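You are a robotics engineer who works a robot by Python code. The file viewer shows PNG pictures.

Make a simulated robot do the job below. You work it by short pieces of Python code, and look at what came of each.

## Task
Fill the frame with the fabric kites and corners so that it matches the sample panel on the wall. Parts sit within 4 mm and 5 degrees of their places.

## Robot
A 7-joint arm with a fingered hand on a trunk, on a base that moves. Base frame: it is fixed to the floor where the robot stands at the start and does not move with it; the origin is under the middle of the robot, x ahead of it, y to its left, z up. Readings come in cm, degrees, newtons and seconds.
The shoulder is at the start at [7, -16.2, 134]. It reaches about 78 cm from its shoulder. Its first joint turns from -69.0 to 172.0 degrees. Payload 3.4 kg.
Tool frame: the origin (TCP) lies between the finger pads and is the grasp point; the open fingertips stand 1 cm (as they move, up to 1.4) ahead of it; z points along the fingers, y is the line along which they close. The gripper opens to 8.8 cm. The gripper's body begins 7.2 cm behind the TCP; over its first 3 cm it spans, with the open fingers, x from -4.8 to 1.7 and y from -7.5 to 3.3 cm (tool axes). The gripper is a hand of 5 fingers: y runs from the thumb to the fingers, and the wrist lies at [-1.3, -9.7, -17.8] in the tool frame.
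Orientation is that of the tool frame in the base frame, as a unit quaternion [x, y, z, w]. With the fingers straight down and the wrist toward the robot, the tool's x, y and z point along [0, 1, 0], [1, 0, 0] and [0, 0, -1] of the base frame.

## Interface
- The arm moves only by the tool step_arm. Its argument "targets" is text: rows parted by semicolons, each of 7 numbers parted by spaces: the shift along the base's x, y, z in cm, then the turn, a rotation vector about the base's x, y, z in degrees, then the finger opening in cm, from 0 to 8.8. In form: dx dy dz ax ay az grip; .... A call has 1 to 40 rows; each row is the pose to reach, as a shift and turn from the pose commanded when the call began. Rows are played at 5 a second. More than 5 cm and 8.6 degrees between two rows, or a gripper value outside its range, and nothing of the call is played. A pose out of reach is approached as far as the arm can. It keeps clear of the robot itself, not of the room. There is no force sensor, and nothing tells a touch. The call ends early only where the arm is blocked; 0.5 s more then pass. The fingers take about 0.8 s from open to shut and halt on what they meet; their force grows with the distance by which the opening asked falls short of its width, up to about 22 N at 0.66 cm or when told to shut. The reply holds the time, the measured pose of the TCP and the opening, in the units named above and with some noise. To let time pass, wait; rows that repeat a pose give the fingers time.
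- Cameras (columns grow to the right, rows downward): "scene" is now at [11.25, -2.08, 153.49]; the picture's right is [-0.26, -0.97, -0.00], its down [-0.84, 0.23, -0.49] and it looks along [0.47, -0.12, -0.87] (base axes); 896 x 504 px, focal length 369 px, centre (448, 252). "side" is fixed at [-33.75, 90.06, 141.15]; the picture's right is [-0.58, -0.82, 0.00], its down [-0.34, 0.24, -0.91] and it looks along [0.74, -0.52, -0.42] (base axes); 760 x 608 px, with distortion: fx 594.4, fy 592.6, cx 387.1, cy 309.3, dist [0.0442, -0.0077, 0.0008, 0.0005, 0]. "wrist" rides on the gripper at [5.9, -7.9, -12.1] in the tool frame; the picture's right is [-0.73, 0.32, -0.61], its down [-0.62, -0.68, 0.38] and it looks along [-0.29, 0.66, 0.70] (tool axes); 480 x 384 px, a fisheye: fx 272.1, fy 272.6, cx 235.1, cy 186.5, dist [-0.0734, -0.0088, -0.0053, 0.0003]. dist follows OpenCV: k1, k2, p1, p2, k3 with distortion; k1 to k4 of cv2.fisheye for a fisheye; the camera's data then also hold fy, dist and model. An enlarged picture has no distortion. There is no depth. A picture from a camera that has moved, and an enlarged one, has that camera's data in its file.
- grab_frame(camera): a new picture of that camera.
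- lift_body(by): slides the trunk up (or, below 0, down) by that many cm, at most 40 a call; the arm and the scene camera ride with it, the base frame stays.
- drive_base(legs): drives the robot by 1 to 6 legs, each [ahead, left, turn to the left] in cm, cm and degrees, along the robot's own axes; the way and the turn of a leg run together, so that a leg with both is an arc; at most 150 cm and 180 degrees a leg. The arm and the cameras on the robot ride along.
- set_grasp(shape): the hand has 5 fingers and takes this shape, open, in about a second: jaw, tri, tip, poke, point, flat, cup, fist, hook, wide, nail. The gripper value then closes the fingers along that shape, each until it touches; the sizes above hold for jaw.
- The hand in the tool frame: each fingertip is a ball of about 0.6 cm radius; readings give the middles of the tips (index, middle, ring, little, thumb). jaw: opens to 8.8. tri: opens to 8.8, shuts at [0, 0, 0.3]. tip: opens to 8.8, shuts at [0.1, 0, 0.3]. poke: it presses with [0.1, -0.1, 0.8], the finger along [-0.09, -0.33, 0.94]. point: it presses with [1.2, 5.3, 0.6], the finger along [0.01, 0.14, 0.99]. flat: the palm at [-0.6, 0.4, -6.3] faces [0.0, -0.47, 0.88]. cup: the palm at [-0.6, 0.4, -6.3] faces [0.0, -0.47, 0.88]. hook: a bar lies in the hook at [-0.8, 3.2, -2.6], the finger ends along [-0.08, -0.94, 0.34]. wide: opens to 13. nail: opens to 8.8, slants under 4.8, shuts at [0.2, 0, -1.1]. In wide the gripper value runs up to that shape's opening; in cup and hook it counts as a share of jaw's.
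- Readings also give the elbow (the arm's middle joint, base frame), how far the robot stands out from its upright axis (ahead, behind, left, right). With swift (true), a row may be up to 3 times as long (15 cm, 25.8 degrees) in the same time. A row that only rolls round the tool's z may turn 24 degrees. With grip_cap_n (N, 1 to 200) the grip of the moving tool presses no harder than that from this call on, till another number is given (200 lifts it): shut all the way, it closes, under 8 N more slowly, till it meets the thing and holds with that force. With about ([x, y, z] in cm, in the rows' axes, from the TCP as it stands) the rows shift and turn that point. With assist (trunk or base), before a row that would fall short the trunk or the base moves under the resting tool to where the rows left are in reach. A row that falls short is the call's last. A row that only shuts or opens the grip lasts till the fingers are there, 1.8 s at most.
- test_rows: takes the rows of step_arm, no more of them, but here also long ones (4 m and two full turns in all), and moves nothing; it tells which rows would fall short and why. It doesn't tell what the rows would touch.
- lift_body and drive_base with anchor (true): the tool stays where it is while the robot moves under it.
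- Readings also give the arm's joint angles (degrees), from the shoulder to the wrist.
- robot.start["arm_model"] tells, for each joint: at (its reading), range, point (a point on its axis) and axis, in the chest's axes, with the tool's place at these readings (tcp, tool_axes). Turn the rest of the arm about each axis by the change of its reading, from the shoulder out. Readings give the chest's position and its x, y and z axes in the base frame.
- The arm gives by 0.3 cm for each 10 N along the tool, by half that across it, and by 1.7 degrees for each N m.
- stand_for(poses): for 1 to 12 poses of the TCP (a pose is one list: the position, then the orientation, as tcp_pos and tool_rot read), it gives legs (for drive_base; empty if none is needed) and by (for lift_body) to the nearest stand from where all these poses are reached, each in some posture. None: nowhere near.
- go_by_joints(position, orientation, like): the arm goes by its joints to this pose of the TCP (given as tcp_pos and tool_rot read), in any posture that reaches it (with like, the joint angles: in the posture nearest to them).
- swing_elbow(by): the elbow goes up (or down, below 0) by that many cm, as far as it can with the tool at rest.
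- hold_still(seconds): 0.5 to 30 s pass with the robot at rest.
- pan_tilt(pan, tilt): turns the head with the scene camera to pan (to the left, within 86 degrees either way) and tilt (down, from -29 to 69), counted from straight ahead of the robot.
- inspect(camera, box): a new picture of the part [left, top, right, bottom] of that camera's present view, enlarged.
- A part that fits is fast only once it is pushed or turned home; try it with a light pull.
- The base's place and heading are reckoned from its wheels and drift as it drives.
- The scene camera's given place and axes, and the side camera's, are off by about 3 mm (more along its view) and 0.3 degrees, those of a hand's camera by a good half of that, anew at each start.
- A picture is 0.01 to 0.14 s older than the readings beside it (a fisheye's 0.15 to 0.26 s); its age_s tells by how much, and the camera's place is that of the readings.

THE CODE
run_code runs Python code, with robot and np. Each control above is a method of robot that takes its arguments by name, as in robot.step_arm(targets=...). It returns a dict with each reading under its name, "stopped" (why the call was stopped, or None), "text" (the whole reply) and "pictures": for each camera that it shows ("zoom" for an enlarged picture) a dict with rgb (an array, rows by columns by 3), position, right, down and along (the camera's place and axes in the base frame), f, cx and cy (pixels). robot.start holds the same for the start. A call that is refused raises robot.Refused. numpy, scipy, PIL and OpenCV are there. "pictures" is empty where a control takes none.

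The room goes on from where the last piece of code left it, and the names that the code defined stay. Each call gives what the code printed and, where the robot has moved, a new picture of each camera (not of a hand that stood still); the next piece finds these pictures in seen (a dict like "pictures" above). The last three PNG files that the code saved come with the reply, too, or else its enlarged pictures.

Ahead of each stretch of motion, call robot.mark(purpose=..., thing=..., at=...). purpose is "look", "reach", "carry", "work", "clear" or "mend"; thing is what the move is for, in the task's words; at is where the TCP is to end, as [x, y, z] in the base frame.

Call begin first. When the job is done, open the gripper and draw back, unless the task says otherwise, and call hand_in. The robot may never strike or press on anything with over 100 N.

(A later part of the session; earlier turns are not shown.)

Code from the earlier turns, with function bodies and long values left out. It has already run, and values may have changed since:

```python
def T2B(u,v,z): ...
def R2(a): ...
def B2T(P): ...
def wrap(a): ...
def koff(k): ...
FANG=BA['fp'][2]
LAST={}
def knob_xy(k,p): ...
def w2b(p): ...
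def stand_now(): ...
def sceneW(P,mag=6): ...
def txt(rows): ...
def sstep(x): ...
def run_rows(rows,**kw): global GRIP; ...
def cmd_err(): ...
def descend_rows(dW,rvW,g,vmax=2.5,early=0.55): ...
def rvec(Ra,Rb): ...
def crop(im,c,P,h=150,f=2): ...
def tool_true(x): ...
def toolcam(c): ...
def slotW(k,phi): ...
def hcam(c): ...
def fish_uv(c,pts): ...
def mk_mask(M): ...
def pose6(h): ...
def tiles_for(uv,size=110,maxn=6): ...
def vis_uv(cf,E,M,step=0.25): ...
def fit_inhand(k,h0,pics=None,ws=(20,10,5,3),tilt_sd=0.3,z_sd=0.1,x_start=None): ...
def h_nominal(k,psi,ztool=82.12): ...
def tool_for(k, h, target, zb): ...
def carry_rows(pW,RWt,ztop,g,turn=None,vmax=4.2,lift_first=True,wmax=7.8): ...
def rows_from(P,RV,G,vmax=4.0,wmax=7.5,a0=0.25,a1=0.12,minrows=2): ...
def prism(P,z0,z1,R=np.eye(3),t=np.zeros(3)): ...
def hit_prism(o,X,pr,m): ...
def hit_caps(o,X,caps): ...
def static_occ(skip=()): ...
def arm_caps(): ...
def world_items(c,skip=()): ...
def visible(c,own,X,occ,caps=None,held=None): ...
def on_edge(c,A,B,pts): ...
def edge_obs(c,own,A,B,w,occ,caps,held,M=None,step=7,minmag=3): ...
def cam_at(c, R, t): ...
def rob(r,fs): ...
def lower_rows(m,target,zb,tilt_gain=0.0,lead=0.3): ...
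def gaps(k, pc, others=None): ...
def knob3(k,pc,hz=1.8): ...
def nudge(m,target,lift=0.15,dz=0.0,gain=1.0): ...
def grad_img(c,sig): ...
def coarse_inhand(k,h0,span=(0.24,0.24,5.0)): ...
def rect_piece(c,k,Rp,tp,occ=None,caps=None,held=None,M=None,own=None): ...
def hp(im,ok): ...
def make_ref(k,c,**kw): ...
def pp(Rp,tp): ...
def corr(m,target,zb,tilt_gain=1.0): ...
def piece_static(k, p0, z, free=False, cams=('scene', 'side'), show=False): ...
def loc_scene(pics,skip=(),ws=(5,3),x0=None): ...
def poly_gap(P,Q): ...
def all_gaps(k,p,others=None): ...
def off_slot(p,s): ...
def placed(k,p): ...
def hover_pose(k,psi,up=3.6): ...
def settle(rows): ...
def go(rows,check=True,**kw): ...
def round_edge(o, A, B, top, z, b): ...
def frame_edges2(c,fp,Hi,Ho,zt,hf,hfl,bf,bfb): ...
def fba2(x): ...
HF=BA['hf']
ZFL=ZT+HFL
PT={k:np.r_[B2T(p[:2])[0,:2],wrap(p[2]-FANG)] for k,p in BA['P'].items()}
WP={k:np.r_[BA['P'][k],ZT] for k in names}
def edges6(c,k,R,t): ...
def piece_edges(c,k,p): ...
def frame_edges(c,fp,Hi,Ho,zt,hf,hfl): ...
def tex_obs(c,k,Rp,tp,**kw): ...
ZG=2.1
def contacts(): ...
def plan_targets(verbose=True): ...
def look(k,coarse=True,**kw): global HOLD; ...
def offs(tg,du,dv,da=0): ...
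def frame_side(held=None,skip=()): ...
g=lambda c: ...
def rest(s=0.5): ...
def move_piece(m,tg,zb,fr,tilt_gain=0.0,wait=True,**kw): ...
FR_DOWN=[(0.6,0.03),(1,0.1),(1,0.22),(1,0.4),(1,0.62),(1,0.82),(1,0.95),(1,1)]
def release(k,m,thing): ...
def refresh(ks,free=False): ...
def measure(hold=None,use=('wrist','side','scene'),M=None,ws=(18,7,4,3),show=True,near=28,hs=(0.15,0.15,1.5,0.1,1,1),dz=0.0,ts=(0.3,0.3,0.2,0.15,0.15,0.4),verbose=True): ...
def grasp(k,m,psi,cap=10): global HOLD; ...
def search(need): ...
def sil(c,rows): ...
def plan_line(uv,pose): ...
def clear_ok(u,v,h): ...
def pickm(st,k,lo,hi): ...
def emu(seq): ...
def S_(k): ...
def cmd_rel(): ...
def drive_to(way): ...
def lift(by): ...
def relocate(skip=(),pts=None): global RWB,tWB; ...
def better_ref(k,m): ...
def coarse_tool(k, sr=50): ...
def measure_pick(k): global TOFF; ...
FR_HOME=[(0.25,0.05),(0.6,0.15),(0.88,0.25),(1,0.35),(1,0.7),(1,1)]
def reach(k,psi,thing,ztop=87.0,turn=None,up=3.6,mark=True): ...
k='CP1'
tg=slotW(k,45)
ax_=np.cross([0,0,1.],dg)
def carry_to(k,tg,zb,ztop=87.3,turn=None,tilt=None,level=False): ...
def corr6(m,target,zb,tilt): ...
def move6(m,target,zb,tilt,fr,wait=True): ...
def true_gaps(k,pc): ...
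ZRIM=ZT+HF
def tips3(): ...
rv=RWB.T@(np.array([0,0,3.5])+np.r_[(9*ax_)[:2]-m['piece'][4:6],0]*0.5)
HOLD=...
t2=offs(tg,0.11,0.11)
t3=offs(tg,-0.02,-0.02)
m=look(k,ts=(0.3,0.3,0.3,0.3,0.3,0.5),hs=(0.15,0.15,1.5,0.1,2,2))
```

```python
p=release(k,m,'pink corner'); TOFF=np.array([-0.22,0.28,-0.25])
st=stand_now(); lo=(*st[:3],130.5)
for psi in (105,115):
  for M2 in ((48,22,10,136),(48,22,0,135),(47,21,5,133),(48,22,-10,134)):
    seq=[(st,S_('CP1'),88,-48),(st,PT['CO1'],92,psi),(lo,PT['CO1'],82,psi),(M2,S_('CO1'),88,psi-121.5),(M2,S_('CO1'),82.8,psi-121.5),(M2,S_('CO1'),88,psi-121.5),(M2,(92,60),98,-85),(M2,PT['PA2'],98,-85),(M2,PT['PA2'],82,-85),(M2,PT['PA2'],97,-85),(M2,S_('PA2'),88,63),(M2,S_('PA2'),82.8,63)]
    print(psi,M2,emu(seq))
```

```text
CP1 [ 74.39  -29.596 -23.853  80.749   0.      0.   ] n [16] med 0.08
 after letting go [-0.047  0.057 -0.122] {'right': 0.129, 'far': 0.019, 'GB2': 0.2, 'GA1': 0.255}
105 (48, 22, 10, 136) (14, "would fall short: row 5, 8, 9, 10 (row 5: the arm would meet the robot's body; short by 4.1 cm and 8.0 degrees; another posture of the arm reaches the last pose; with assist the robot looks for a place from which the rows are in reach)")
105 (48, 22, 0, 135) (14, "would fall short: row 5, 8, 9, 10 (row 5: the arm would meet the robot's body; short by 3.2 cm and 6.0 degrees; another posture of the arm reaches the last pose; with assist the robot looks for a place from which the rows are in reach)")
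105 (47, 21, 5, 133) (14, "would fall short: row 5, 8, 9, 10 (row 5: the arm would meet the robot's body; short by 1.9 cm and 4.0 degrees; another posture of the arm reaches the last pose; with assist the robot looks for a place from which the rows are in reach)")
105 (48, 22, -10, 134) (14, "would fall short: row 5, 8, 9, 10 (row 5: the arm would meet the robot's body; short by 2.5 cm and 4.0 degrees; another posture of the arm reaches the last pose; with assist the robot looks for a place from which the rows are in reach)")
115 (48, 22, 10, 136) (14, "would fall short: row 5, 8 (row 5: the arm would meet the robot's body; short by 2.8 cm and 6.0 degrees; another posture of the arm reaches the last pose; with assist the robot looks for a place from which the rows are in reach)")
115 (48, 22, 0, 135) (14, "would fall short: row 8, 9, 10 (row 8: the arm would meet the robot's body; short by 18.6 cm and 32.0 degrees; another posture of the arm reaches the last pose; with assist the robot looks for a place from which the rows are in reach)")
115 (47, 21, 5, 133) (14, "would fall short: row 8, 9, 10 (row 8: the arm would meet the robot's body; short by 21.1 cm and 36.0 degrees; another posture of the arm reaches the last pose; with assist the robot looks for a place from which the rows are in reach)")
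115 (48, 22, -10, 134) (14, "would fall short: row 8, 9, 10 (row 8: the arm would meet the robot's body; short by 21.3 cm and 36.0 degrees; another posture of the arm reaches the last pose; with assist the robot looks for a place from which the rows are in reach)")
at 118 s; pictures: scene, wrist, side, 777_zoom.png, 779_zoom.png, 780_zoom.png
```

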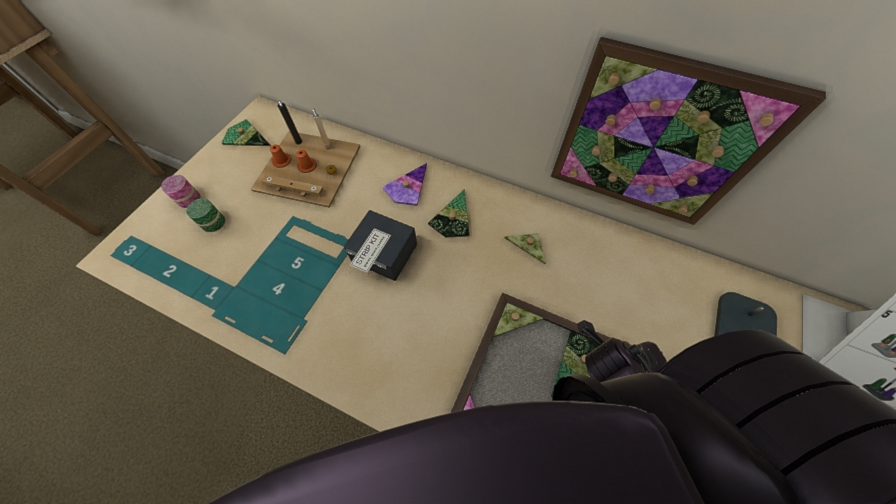

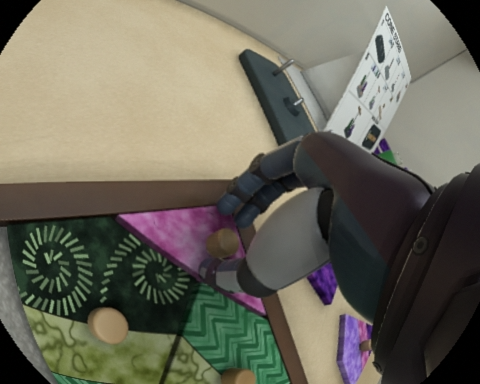

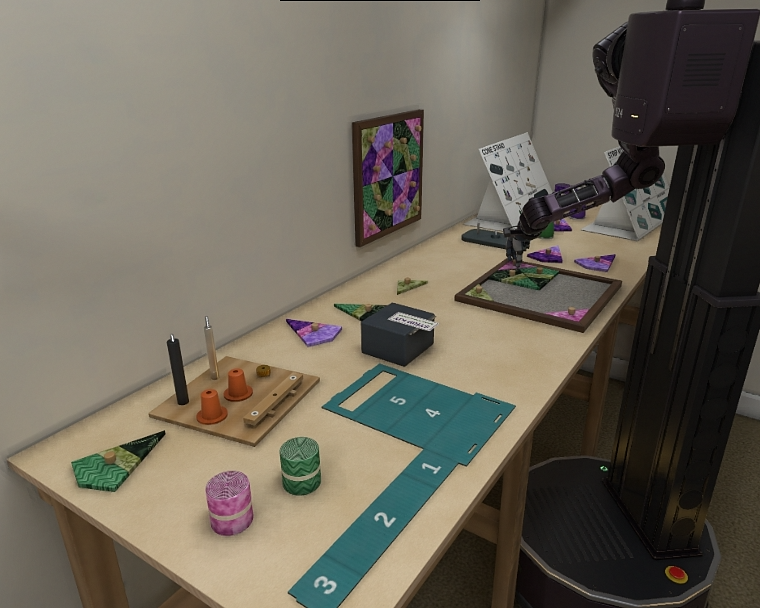

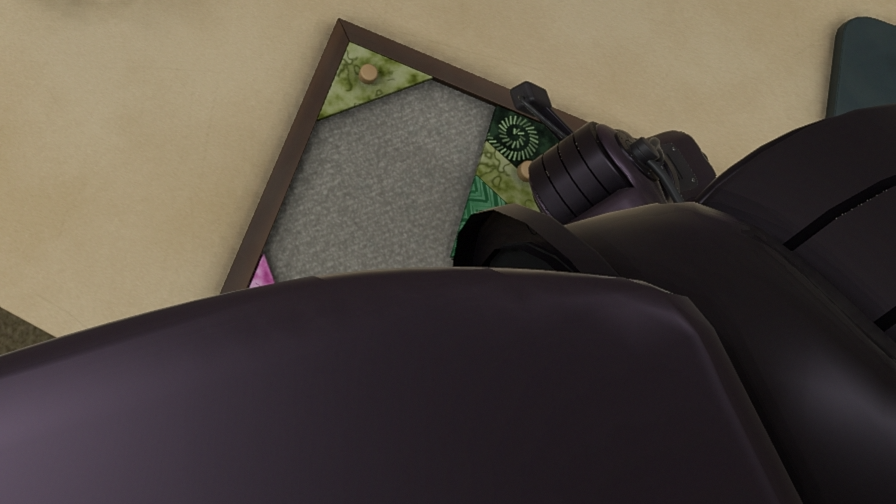

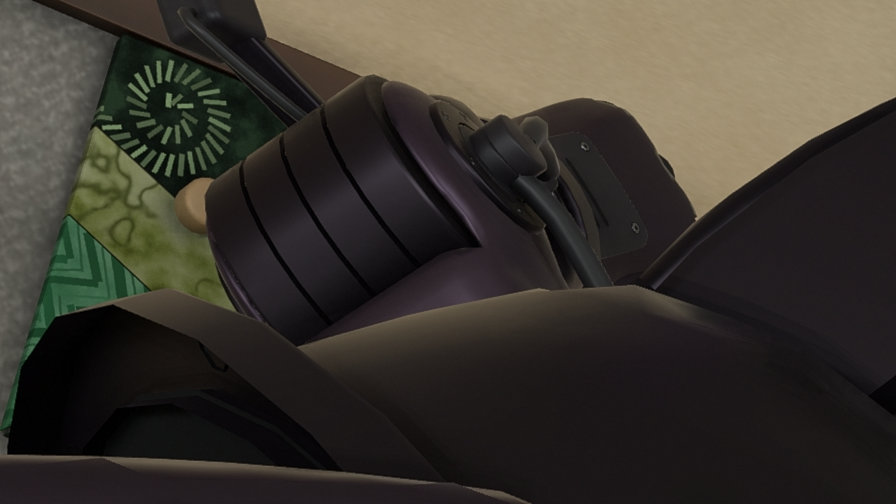

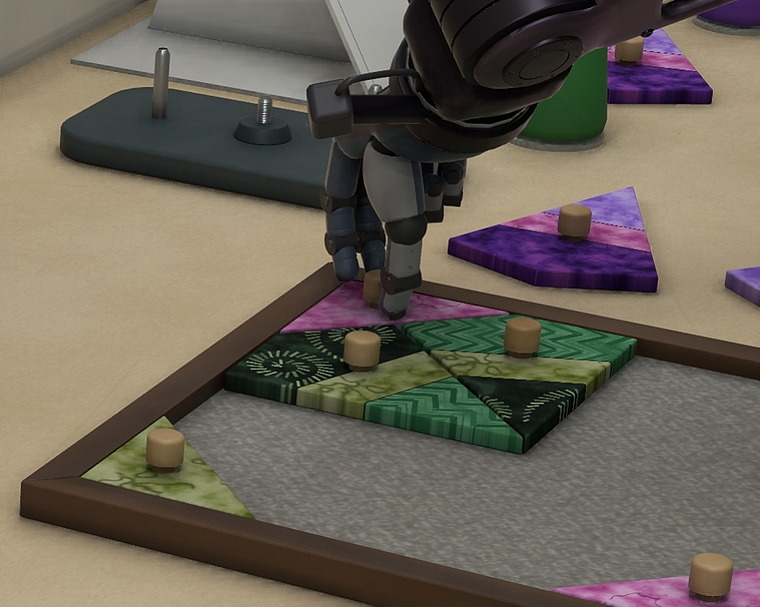

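```python
def emu_short(seq): n,t=emu(seq); return t[:150]
for psi in (115,122):
  for M in ((47,14,0),(47,14,15),(50,14,0),(44,14,0),(44,15,-10)):
    M2=(*M,135); M2l=(*M,122); q=psi-121.5
    seq=[(st,S_('CP1'),88,-48),(st,PT['CO1'],92,psi),(lo,PT['CO1'],82,psi),(M2,S_('CO1'),88,q),(M2,S_('CO1'),82.8,q),(M2,S_('CO1'),88,q),(M2,(75,50),97,-55),(M2,PT['PA2'],98.5,-85),(M2l,PT['PA2'],82,-85),(M2,PT['PA2'],96,-85),(M2,S_('PA2'),88,63),(M2,S_('PA2'),82.8,63)]
    print(psi,M,emu_short(seq))
```

```text
115 (47, 14, 0) would fall short: row 8, 9, 10, 11, 12 (row 8: the arm would meet the robot's body; short by 8.8 cm and 16.0 degrees; another posture of the arm reach
115 (47, 14, 15) would fall short: row 8, 9, 10, 11, 12 (row 8: the arm would meet the robot's body; short by 7.2 cm and 13.0 degrees; another posture of the arm reach
115 (50, 14, 0) would fall short: row 8, 9, 10, 11, 12 (row 8: the arm would meet the robot's body; short by 10.4 cm and 19.0 degrees; another posture of the arm reac
115 (44, 14, 0) would fall short: row 8, 9 (row 8: the arm would meet the robot's body; short by 4.1 cm and 7.0 degrees; another posture of the arm reaches the last p
115 (44, 15, -10) would fall short: row 8, 9, 10, 11 (row 8: the arm would meet the robot's body; short by 4.2 cm and 8.0 degrees; another posture of the arm reaches th
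122 (47, 14, 0) would fall short: row 4, 8, 9, 10, 11, 12 (row 4: the arm is stretched; short by 0.8 cm and 0.0 degrees; another posture of the arm reaches the last p
122 (47, 14, 15) would fall short: row 4, 8, 9, 10, 11, 12 (row 4: the arm is stretched; short by 0.8 cm and 0.0 degrees; another posture of the arm reaches the last p
122 (50, 14, 0) would fall short: row 4, 8, 9, 10, 11, 12 (row 4: the arm is stretched; short by 0.8 cm and 0.0 degrees; another posture of the arm reaches the last p
122 (44, 14, 0) would fall short: row 4, 8, 9 (row 4: the arm is stretched; short by 0.8 cm and 0.0 degrees; another posture of the arm reaches the last pose; with as
122 (44, 15, -10) would fall short: row 4, 8, 9, 10, 11 (row 4: the arm is stretched; short by 0.8 cm and 0.0 degrees; another posture of the arm reaches the last pose;
at 118 s; pictures: scene, wrist, side
```

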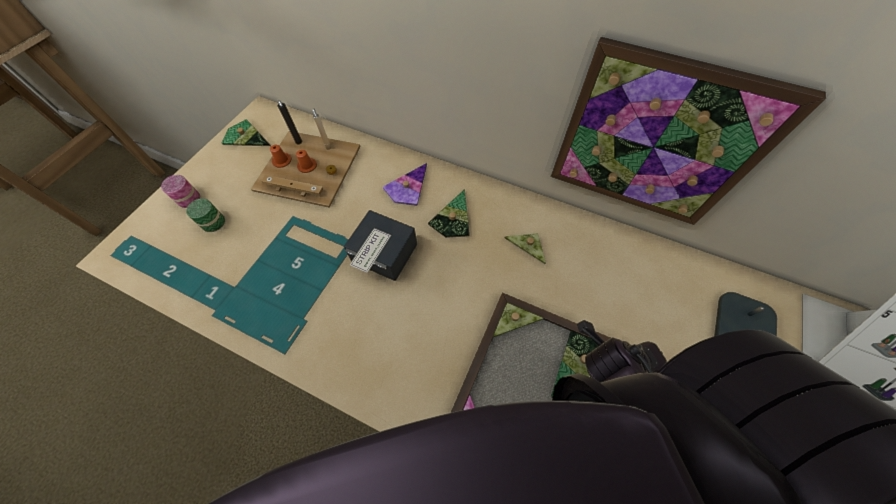

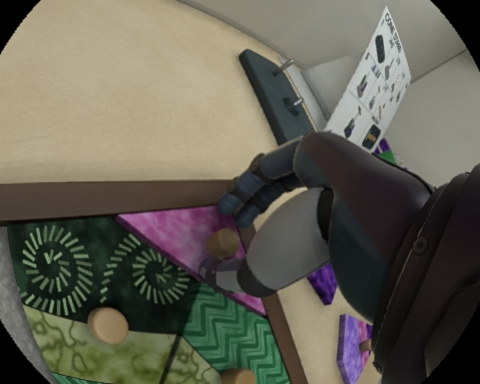

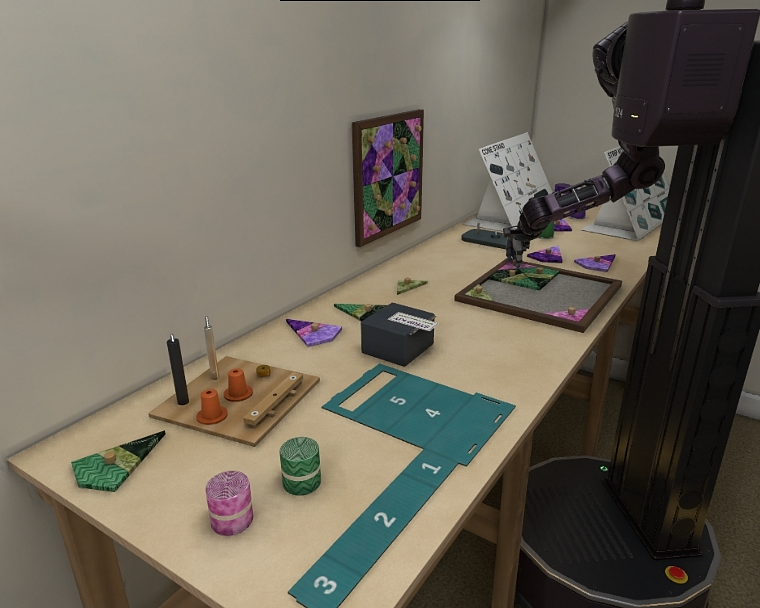

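```python
psi=113; q=psi-121.5
for M2,zl in (((47,14,0,135),122),((44,15,0,135),122),((47,18,5,135),127),((48,21,0,135),131),((48,21,10,135),131),((46,21,5,134),131)):
    M2l=(*M2[:3],zl); dzl=M2[3]-zl
    pre=[(st,S_('CP1'),88,-48),(st,PT['CO1'],92,psi),(lo,PT['CO1'],82,psi),(M2,S_('CO1'),88,q),(M2,S_('CO1'),82.8,q),(M2,S_('CO1'),88,q)]
    a=[(M2,PT['PB2'],87,90),(M2,PT['PB2'],82,90),(M2,S_('PB2'),87,39),(M2,S_('PB2'),82.8,39),(M2,PT['PA1'],87,65),(M2,PT['PA1'],82,65),(M2,S_('PA1'),87,41),(M2,S_('PA1'),82.8,41),(M2,S_('PA1'),87,41)]
    b=[(M2,(70,54),90,0),(M2,(90,60),96,-45),(M2,PT['PA2'],max(96,86+dzl),-85),(M2l,PT['PA2'],82,-85),(M2,PT['PA2'],96,-85),(M2,(90,60),96,-45),(M2,(72,52),90,10),(M2,S_('PA2'),88,63),(M2,S_('PA2'),82.8,63)]
    print(M2,zl,'|',emu_short(pre+a+b))
```

```text
(47, 14, 0, 135) 122 | every row is in reach
(44, 15, 0, 135) 122 | every row is in reach
(47, 18, 5, 135) 127 | every row is in reach
(48, 21, 0, 135) 131 | every row is in reach
(48, 21, 10, 135) 131 | would fall short: row 5 (row 5: the arm would meet the robot's body; short by 1.8 cm and 4.0 degrees; another posture of the arm reaches the last pose
(46, 21, 5, 134) 131 | every row is in reach
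at 118 s; pictures: scene, wrist, side
```

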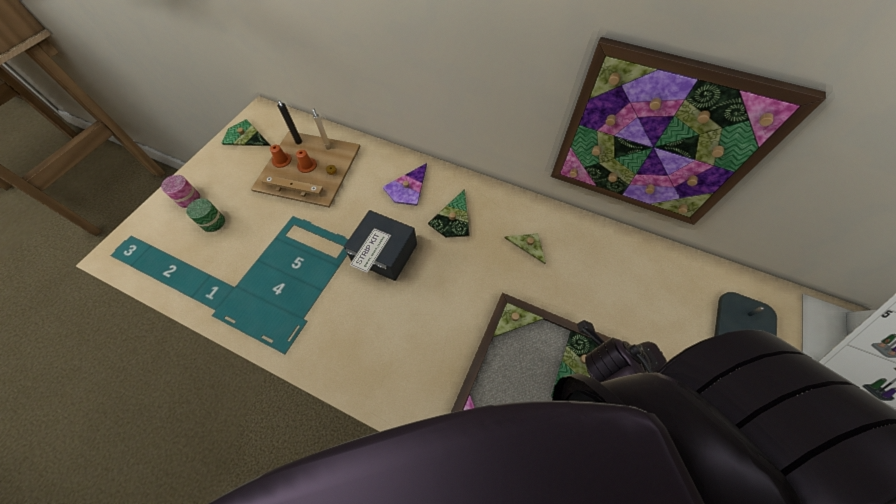

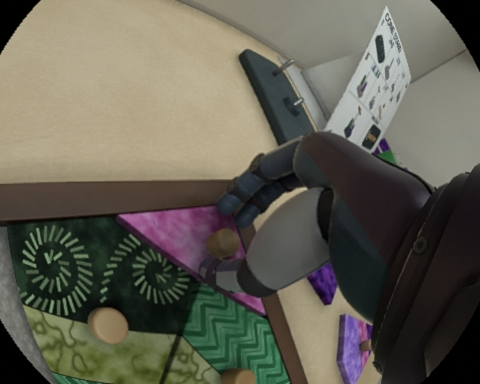

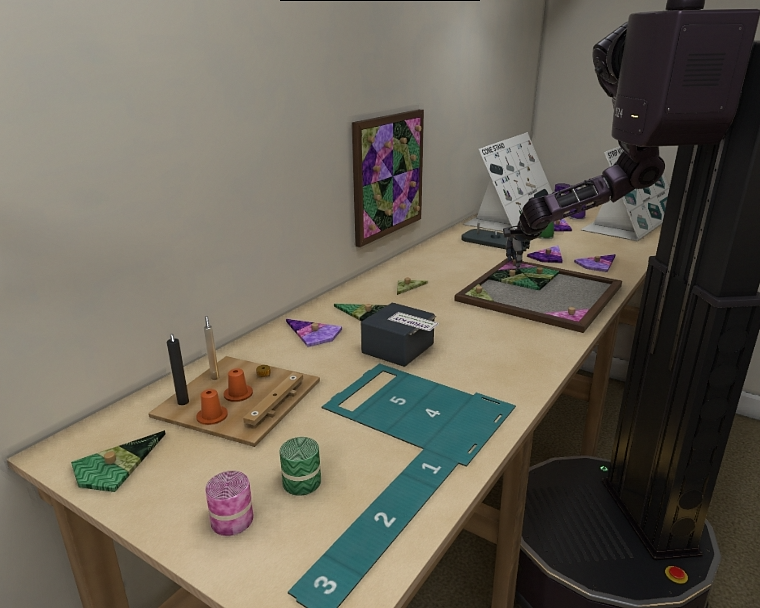

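```python
def grasp(k,m,psi,cap=5):
    global HOLD
    goal,Rg=hover_pose(k,psi,0); d=RWB.T@(goal-m['p']); rv=RWB.T@rvec(Rg,m['R']); print(' shift',d,'turn',rv)
    fr=[(0.5,0.12,3.2),(1,0.36,3.2),(1,0.62,3.1),(1,0.83,3.0),(1,0.96,2.8),(1,1,2.6),(1,1,0)]
    rows=np.array([[a*d[0],a*d[1],b*d[2],*(a*rv),g] for a,b,g in fr])
    r=go(rows,check=False,grip_cap_n=cap); print(tips3())
    span=lambda:(tips3()[1]+tips3()[4])/2-tips3()[7]
    for i in range(3):
        if span()<2.35: break
        rest(); print(tips3())
    a=wrap(WP[k][2]-(FANG+90+psi)); h=np.r_[-R2(a)@koff(k)+[(tips3()[1]+tips3()[4])/4+tips3()[7]/2+0.15,0.03],a,-ZG,0,0]
    h=coarse_inhand(k,h); mm=measure((k,h),use=('wrist',),hs=(0.15,0.15,1.5,0.1,0.5,0.5)); HOLD=(k,mm['h']); print(' nominal angle',round(a,2))
    mm['ok']=mm['ok'] and 1.7<span()<2.5 and abs(wrap(mm['h'][2]-a))<5 and np.abs(mm['h'][4:]).max()<3
    return mm
k='CO1'; PSI=113; pH,RH=hover_pose(k,PSI,3.6+6.5)
robot.mark(purpose='reach',thing='olive corner',at=[float(x) for x in w2b(pH-[0,0,10.1])])
rows=carry_rows(pH-TOFF,RH,87.5,3.2,turn=161); print(len(rows)); print(rows[:6].round(1))
if go(rows):
    lift(-6.5); m=measure_pick(k); print(m['ok'])
    if m['ok']: better_ref(k,m)
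    refresh(['CP1'])
```

```text
28
[[ 0.   0.   0.7  0.   0.   0.   2.8]
 [ 0.   0.   2.4  0.   0.   0.   2.8]
 [ 0.1  0.5  4.4 -0.1 -0.   2.6  2.8]
 [ 0.4  1.9  4.6 -0.4 -0.   9.4  2.8]
 [ 0.8  3.4  4.8 -0.7 -0.  17.   2.8]
 [ 1.1  4.9  5.1 -1.   0.  24.6  2.9]]
t 125.2 tcp [81.87, 3.71, 92.2] grip 3.12 q [44.3, 47.5, -60.3, 47.9, 112.8, -63.0, -95.0] err [-0.243  0.167 -0.187] [ 0.15  -0.061  0.281]
126.6 [31.62, -25.7, 130.62] err [-0.253  0.297 -0.057] [ 0.256 -0.016  0.175]
 coarse [ 0.152 -0.005  0.   ] peak 7.4
 fit: wr/world/edge n413 0.17 77%; wr/world/tex n190 0.62 79%;
 tool - commanded [-0.074  0.271 -0.246  0.13   0.026  0.285] in hand 
True
CP1 [ 74.401 -29.609 -23.775  80.749  -0.      0.001] n [32] med 0.06
CP1 [-0.03   0.063 -0.044] {'right': 0.115, 'far': 0.021, 'GB2': 0.216, 'GA1': 0.271}
at 127 s; pictures: scene, wrist, side, m.png
```

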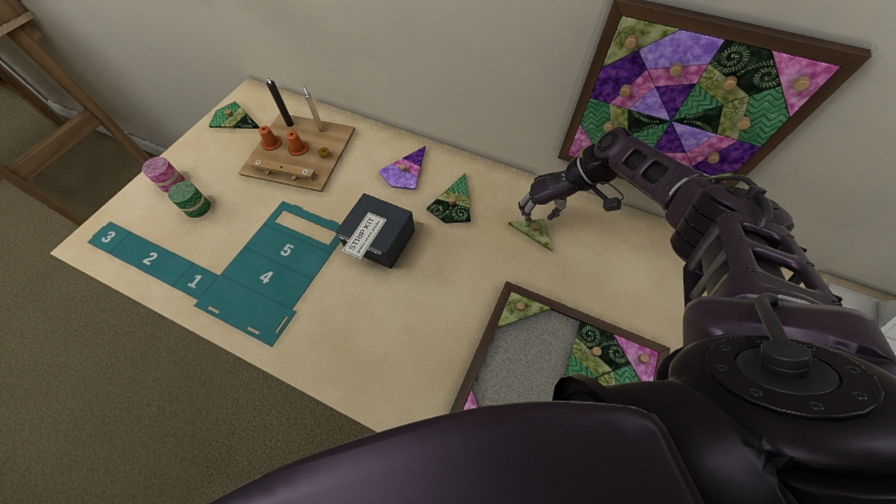

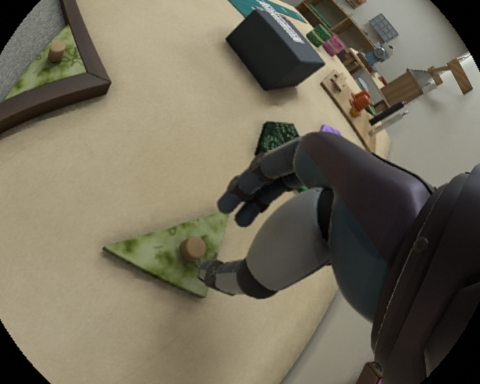

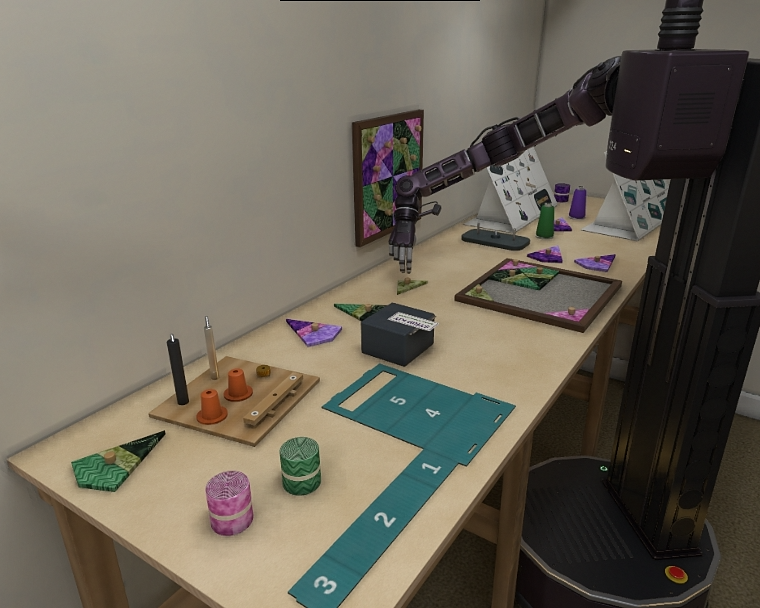

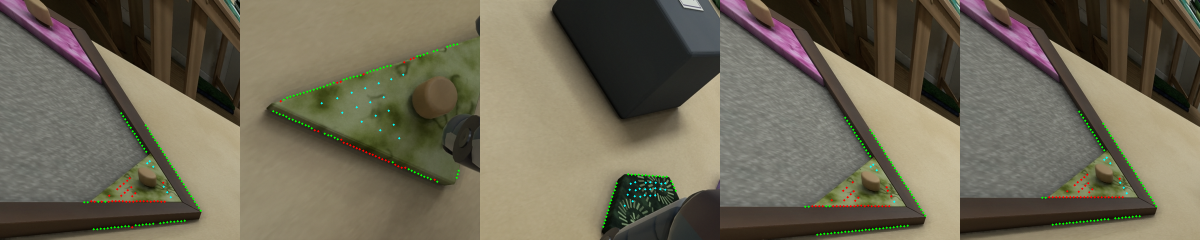

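```python
m=grasp(k,m,PSI); tg=slotW(k,315); M2=(47,16,0)
if m['ok']:
    robot.mark(purpose='carry',thing='olive corner',at=[float(x) for x in w2b([*knob_xy(k,tg),ZFL+ZG])])
    lift(5); print(tips3())
    h=coarse_inhand(k,HOLD[1]); mm=measure((k,h),use=('wrist',),hs=(0.15,0.15,1.5,0.1,1.5,1.5)); HOLD=(k,mm['h'])
    def as_seen_now(tg,st2):
        # where the target would be if the robot, as it stands, were at stand st2
        s=stand_now(); d=R2(s[2]-st2[2])@(B2T(tg[:2])[0,:2]-st2[:2])+s[:2]; return np.r_[T2B(d[0],d[1],0)[:2],tg[2]+s[2]-st2[2]]
    rows=carry_to(k,as_seen_now(offs(tg,-0.6,0.6),M2),85.0,ztop=87); print(len(rows))
    if mm['ok'] and np.abs(mm['h'][4:]).max()<5 and go(rows):
        print(tips3()); drive_to([M2]); relocate(skip=(k,),pts=[T2B(5,78,81),T2B(35,58,81),T2B(55,58,81),T2B(72,52,81)])
```

```text
shift [-0.146  0.004 -3.604] turn [-0.129 -0.03  -0.285]
t 129.7 tcp [81.82, 3.8, 82.12] grip 0.83 q [44.5, 39.7, -60.0, 32.3, 114.8, -63.8, -104.8] err [-0.147  0.253 -0.163] [0.34  0.119 0.054]
[ 0.69  0.95  0.25 -0.77  1.01  0.34  0.02 -1.16  0.25]
 fit: wr/world/edge n204 0.24 72%; wr/world/tex n138 0.18 97%; wr/held/tex n56 0.18 100%; wr/held/edge n150 0.50 73%;
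 tool - commanded [-0.022  0.247 -0.277  0.156  0.096  0.181] in hand [   0.17     0.104 -126.234   -1.998    0.197    0.311]
 piece [82.677  1.978  7.931 80.008 -0.334 -0.004]
 nominal angle -126.54
130.9 [31.69, -25.59, 135.17] err [-0.157  0.193 -0.313] [0.19  0.18  0.054]
[ 0.69  0.95  0.25 -0.77  1.01  0.34  0.02 -1.16  0.25]
 fit: wr/world/edge n224 0.10 82%; wr/world/tex n116 0.43 90%; wr/held/tex n56 0.24 100%; wr/held/edge n264 0.18 100%;
 tool - commanded [-0.138  0.297 -0.309  0.111  0.149  0.119] in hand [   0.149    0.108 -126.529   -1.99     0.227    0.851]
 piece [82.572  2.008  7.577 84.985 -0.788 -0.307]
17
t 135.5 tcp [46.86, -11.03, 87.07] grip 0.75 q [-37.4, 17.3, -35.9, 124.3, -40.2, -61.3, 56.7] err [-0.292  0.258 -0.17 ] [ 0.259 -0.322  0.263]
[ 0.69  0.95  0.25 -0.77  1.01  0.34 -0.03 -1.09  0.26]
[[-7.62, -9.5, -40.27]]
137.9 [32.17, -37.33, 22.2] err [ 0.484  0.066 -0.15 ] [-0.051 -0.251  0.396]
head camera [ 0.011  0.214 -0.022 -0.016 -0.001  1.047] n 213 med 0.18 inl 0.84
head camera [-0.05   0.244 -0.052  0.007 -0.096  1.041] n 1120 med 0.18 inl 0.84
stand [ 46.849  16.139   0.169 135.24 ]
at 138 s; pictures: scene, wrist, side, m.png, loc.png
```

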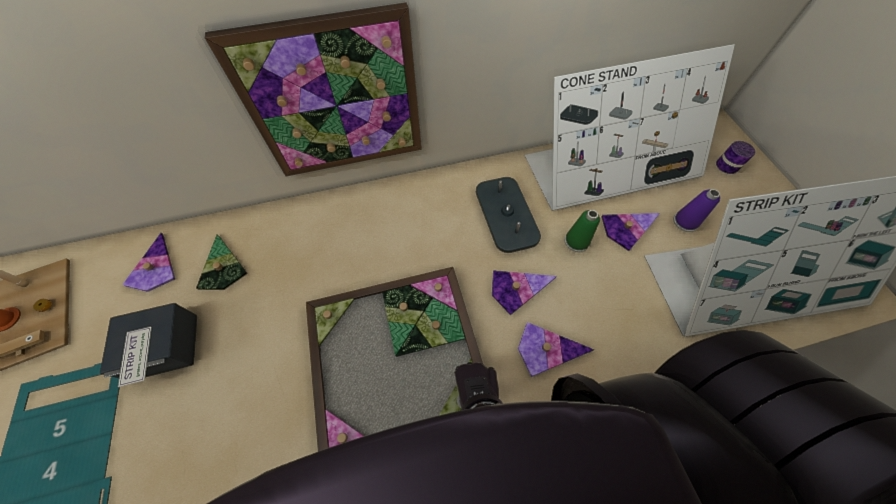

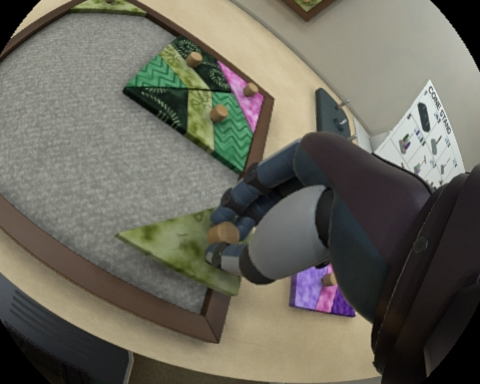

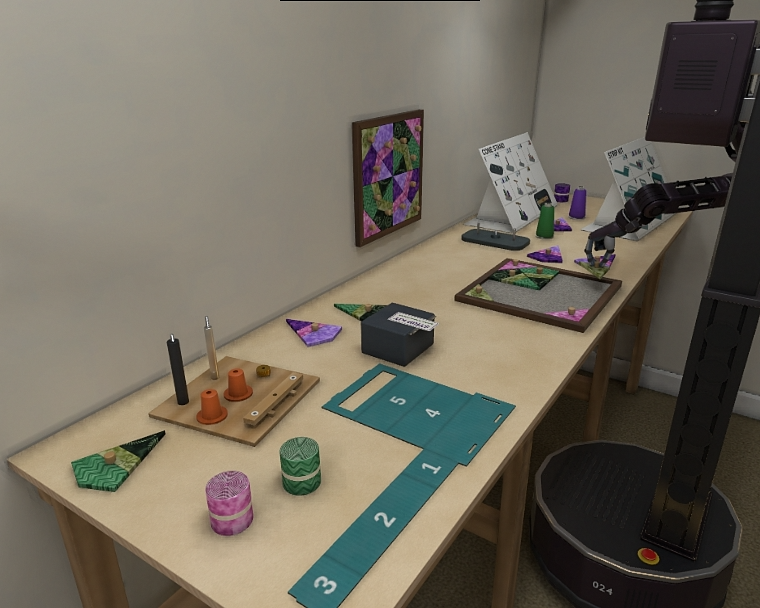

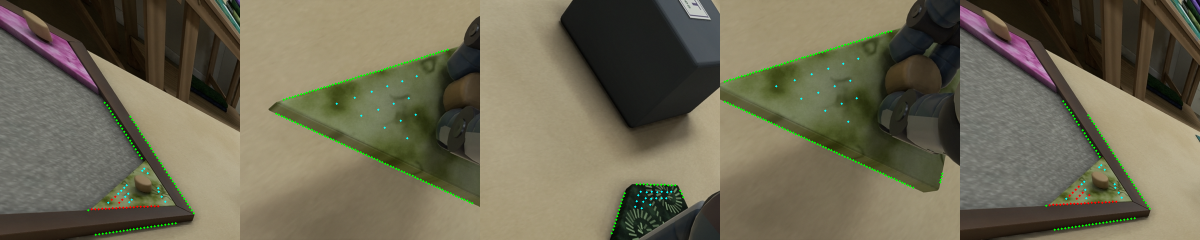

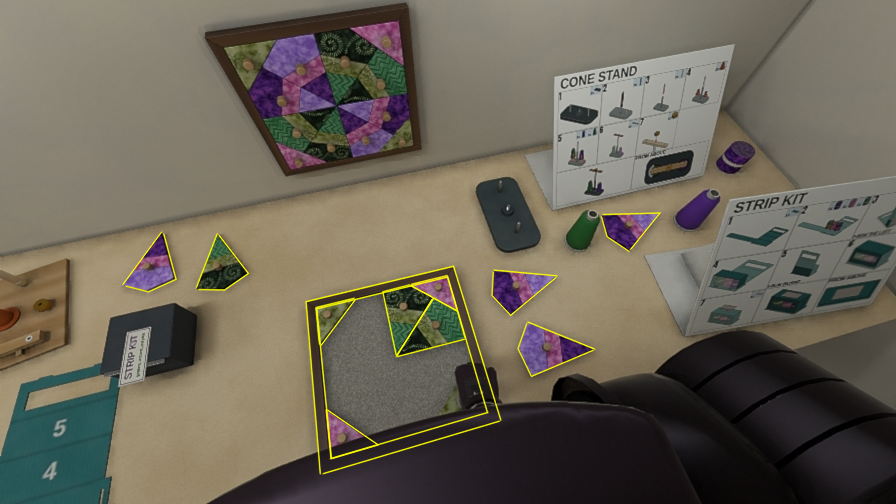

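```python
import inspect as _i
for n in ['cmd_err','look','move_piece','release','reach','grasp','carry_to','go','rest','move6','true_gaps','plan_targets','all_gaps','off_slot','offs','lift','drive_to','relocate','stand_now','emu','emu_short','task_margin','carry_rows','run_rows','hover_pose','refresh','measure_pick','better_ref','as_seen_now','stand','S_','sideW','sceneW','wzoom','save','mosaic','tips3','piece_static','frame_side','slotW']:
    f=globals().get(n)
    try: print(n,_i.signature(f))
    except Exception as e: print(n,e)
print(FR_DOWN,FR_HOME,HF,TOFF,cmd_err())
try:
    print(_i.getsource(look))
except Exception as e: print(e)
```

```text
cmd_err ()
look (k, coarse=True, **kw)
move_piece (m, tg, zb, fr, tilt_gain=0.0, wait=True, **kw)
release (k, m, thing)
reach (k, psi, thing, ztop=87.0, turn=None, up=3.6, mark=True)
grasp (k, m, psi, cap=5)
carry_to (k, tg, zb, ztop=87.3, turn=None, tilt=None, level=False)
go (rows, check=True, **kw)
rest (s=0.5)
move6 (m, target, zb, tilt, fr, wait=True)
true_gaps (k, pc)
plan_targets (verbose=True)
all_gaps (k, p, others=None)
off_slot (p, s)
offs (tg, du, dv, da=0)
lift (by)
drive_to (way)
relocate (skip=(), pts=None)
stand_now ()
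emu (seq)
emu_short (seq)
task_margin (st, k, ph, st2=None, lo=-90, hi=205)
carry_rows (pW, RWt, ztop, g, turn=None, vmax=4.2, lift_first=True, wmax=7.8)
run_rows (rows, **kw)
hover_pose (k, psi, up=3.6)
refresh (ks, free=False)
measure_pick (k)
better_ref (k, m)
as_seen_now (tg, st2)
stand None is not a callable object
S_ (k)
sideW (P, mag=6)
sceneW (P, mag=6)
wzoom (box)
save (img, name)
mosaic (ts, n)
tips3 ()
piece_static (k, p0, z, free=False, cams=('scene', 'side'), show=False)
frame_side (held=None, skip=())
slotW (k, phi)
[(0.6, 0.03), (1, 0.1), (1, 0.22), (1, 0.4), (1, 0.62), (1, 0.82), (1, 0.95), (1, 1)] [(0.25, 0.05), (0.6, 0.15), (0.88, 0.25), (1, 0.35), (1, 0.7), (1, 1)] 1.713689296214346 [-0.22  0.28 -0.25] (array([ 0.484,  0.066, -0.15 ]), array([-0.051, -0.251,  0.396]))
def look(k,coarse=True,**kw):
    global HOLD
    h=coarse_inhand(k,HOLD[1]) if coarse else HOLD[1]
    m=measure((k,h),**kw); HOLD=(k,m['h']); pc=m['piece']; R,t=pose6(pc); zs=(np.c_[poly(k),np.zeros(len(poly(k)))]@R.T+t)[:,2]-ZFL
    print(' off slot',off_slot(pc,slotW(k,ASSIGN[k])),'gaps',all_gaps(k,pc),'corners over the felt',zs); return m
at 138 s; pictures: none, as the robot has not moved
```

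```python
TOFF=RWB@cmd_err()[0]+[0.05,0.03,-0.08]
print(TOFF,k,tg,HOLD)
m=look(k); print(m['ok'])
TG=plan_targets()
```

```text
[ 0.534  0.089 -0.23 ] CO1 [ 52.813 -38.044 246.269] ('CO1', array([   0.149,    0.108, -126.529,   -1.99 ,    0.227,    0.851]))
 fit: wr/world/edge n708 0.20 97%; wr/world/tex n736 0.72 57%; wr/held/tex n44 0.20 98%; wr/held/edge n202 0.86 62%; si/held/tex n20 0.96 50%; si/held/edge n63 0.55 75%; sc/world/edge n386 0.15 89%;
 tool - commanded [ 0.603  0.029 -0.273  0.033 -0.302  0.399] in hand [   0.212    0.081 -127.868   -2.164   -1.039    1.695]
 piece [  53.741  -37.23  -114.553   84.804   -1.367    1.109]
 hand camera alone, minus all [-0.065  0.028  0.138  0.095  0.861  0.096]
 off slot [-0.422  1.159 -0.823] gaps {'right': 0.433} corners over the felt [4.169 3.954 4.042]
True
GA2 [0.031 0.012 0.129] least gap 0.112
GB1 [-0.008  0.039 -0.014] least gap 0.115
PB1 [-0.057  0.032 -0.161] least gap 0.113
PA2 [-0.064 -0.031 -0.323] least gap 0.105
CO1 [-0.035  0.029 -0.126] least gap 0.111
PA1 [ 0.014 -0.03   0.31 ] least gap 0.091
PB2 [-0.052 -0.038  0.5  ] least gap 0.096
at 138 s; pictures: m.png
```

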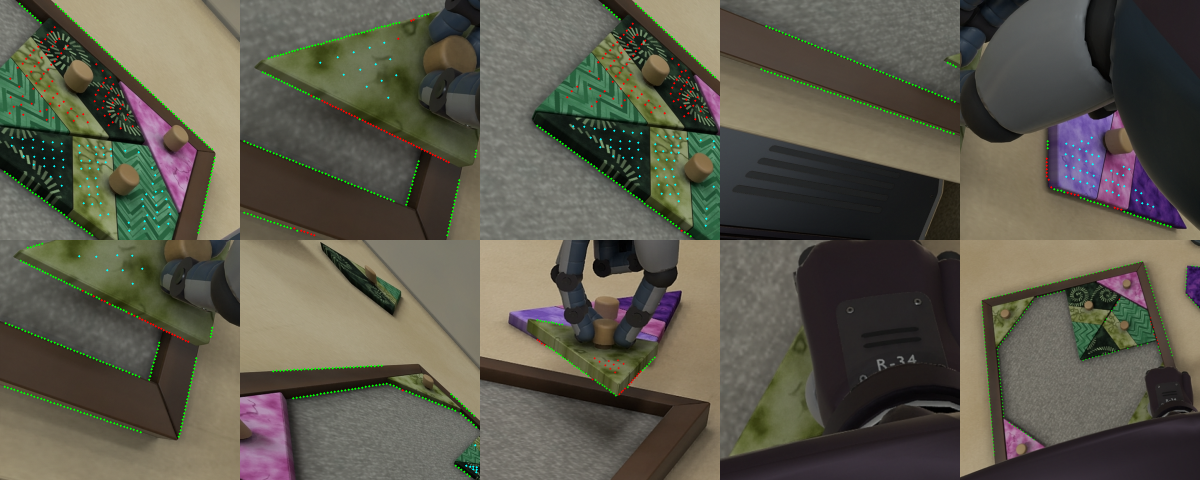

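```python
TOFF=np.array([0.6,0.03,-0.27])
m=look(k,coarse=False,hs=(0.2,0.2,2,0.25,2,2)); print(m['ok']); print(tips3())
```

```text
fit: wr/world/edge n695 0.19 96%; wr/world/tex n806 0.56 64%; wr/held/tex n44 0.20 95%; wr/held/edge n195 0.56 92%; si/held/tex n16 1.05 50%; si/held/edge n63 0.64 71%; sc/world/edge n381 0.16 90%; sc/held/edge n3 1.62 0%;
 tool - commanded [ 0.606  0.02  -0.29   0.033 -0.343  0.416] in hand [   0.19     0.084 -127.996   -2.145   -1.231    2.   ]
 piece [  53.723  -37.242 -114.663   84.806   -1.625    1.319]
 hand camera alone, minus all [-0.043  0.03   0.229  0.064  0.944 -0.031]
 off slot [-0.418  1.139 -0.932] gaps {'right': 0.418} corners over the felt [4.193 3.938 4.042]
True
[ 0.69  0.95  0.25 -0.77  1.01  0.34 -0.03 -1.09  0.26]
at 138 s; pictures: m.png
```

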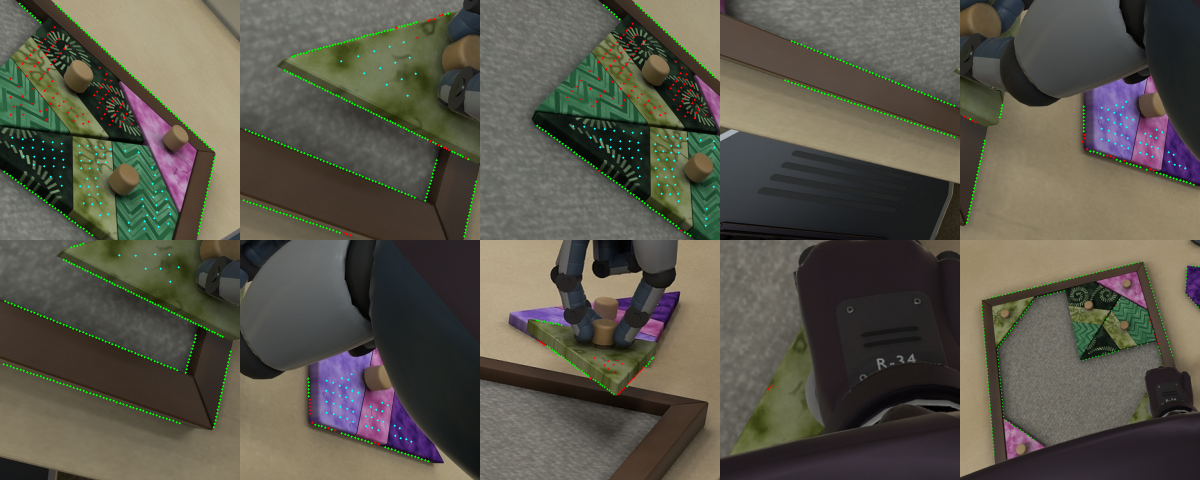

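```python
move_piece(m,offs(tg,-0.55,0.6),ZFL+0.3,[(0.5,0.08),(0.9,0.22),(1,0.42),(1,0.64),(1,0.82),(1,0.95),(1,1)],0.7)
m=look(k); print(m['ok'])
```

```text
shift [-0.58  -0.126 -3.764] turn [ 1.15  -0.907  0.932]
t 139.5 tcp [53.24, -36.87, 83.29] grip 0.75 q [-37.3, 16.7, -35.0, 115.2, -43.7, -52.7, 62.7] err [ 0.494  0.152 -0.186] [-0.121 -0.196  0.194]
 fit: wr/world/edge n754 0.16 94%; wr/world/tex n946 0.99 50%; wr/held/tex n44 0.25 98%; wr/held/edge n116 0.33 100%; si/held/tex n24 0.47 96%; si/held/edge n51 0.35 94%; sc/world/edge n388 0.16 88%;
 tool - commanded [ 0.615  0.052 -0.295 -0.041 -0.147  0.359] in hand [   0.164    0.098 -128.209   -2.072   -1.022    1.461]
 piece [  53.144  -37.279 -114.005   81.114   -0.239    0.111]
 hand camera alone, minus all [-0.02   0.022  0.282  0.01   0.488  0.51 ]
 off slot [-0.594  0.586 -0.275] gaps {'right': 0.655, 'near': 0.66} corners over the felt [0.384 0.357 0.358]
True
at 140 s; pictures: scene, wrist, side, m.png
```

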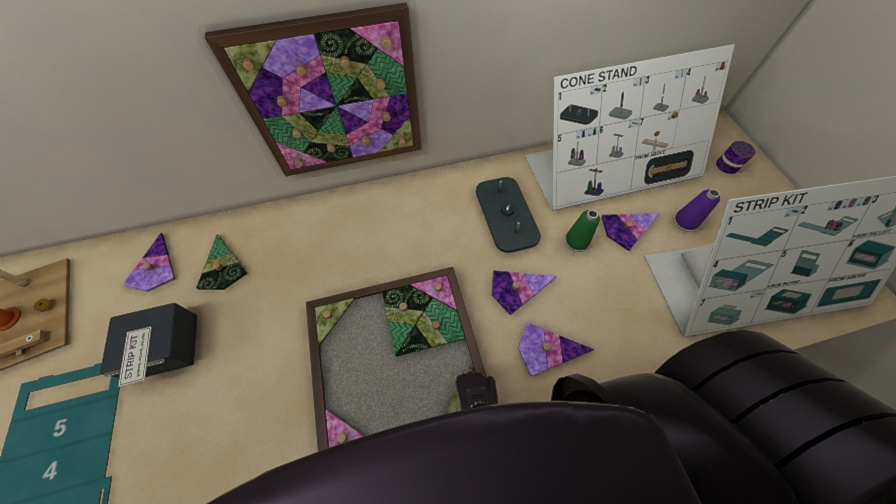

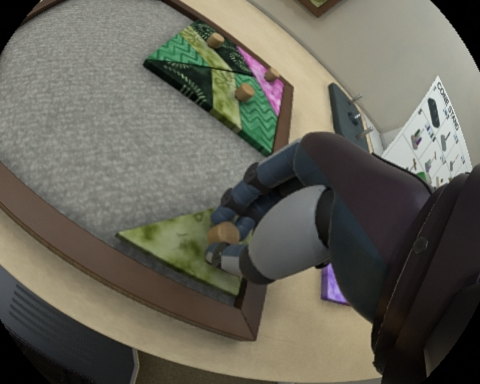

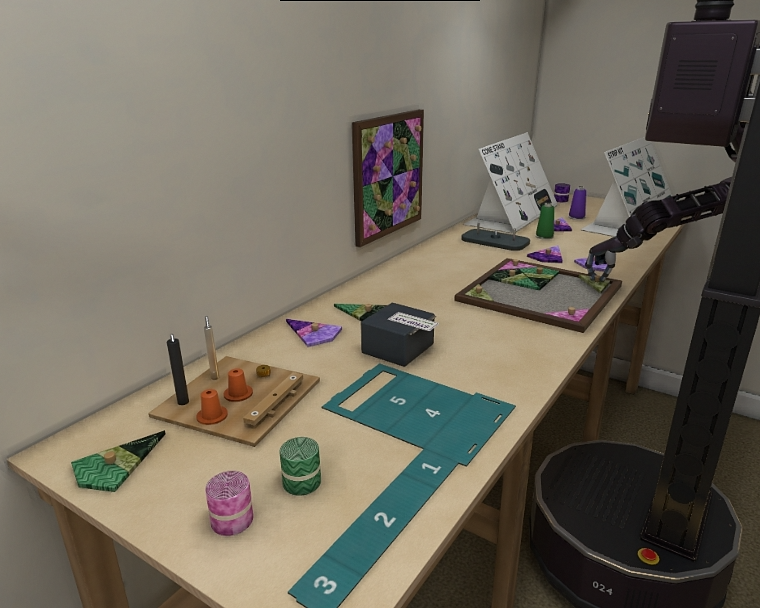

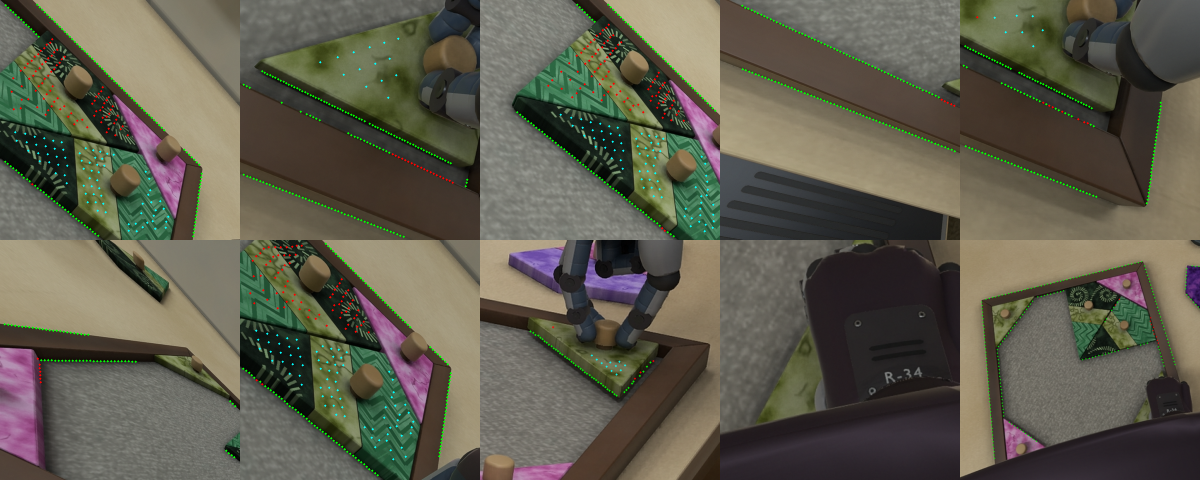

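```python
move_piece(m,offs(tg,0.16,-0.16),ZFL-0.08,FR_HOME,1.0)
m=look(k); print(m['ok'])
```

```text
shift [-0.411 -0.988 -0.447] turn [ 0.241 -0.108  0.275]
t 141.5 tcp [52.82, -37.85, 82.94] grip 0.75 q [-38.9, 17.9, -34.2, 114.9, -44.9, -50.4, 64.6] err [ 0.485  0.16  -0.089] [-0.162 -0.394  0.329]
 fit: wr/world/edge n617 0.13 96%; wr/world/tex n262 0.19 100%; wr/held/tex n56 0.26 95%; si/held/tex n20 0.30 100%; si/held/edge n38 0.59 82%; sc/world/edge n364 0.15 90%;
 tool - commanded [ 0.619  0.128 -0.142  0.024 -0.44   0.404] in hand [   0.246    0.152 -127.953   -2.131   -0.586    1.503]
 piece [  52.805  -38.099 -113.421   80.767    0.477   -0.142]
 hand camera alone, minus all [-0.009 -0.008 -0.269  0.074 -0.083 -1.032]
 off slot [ 0.047 -0.027  0.31 ] gaps {'right': 0.026, 'near': 0.031} corners over the felt [-0.015  0.029  0.041]
True
at 142 s; pictures: scene, wrist, side, m.png
```

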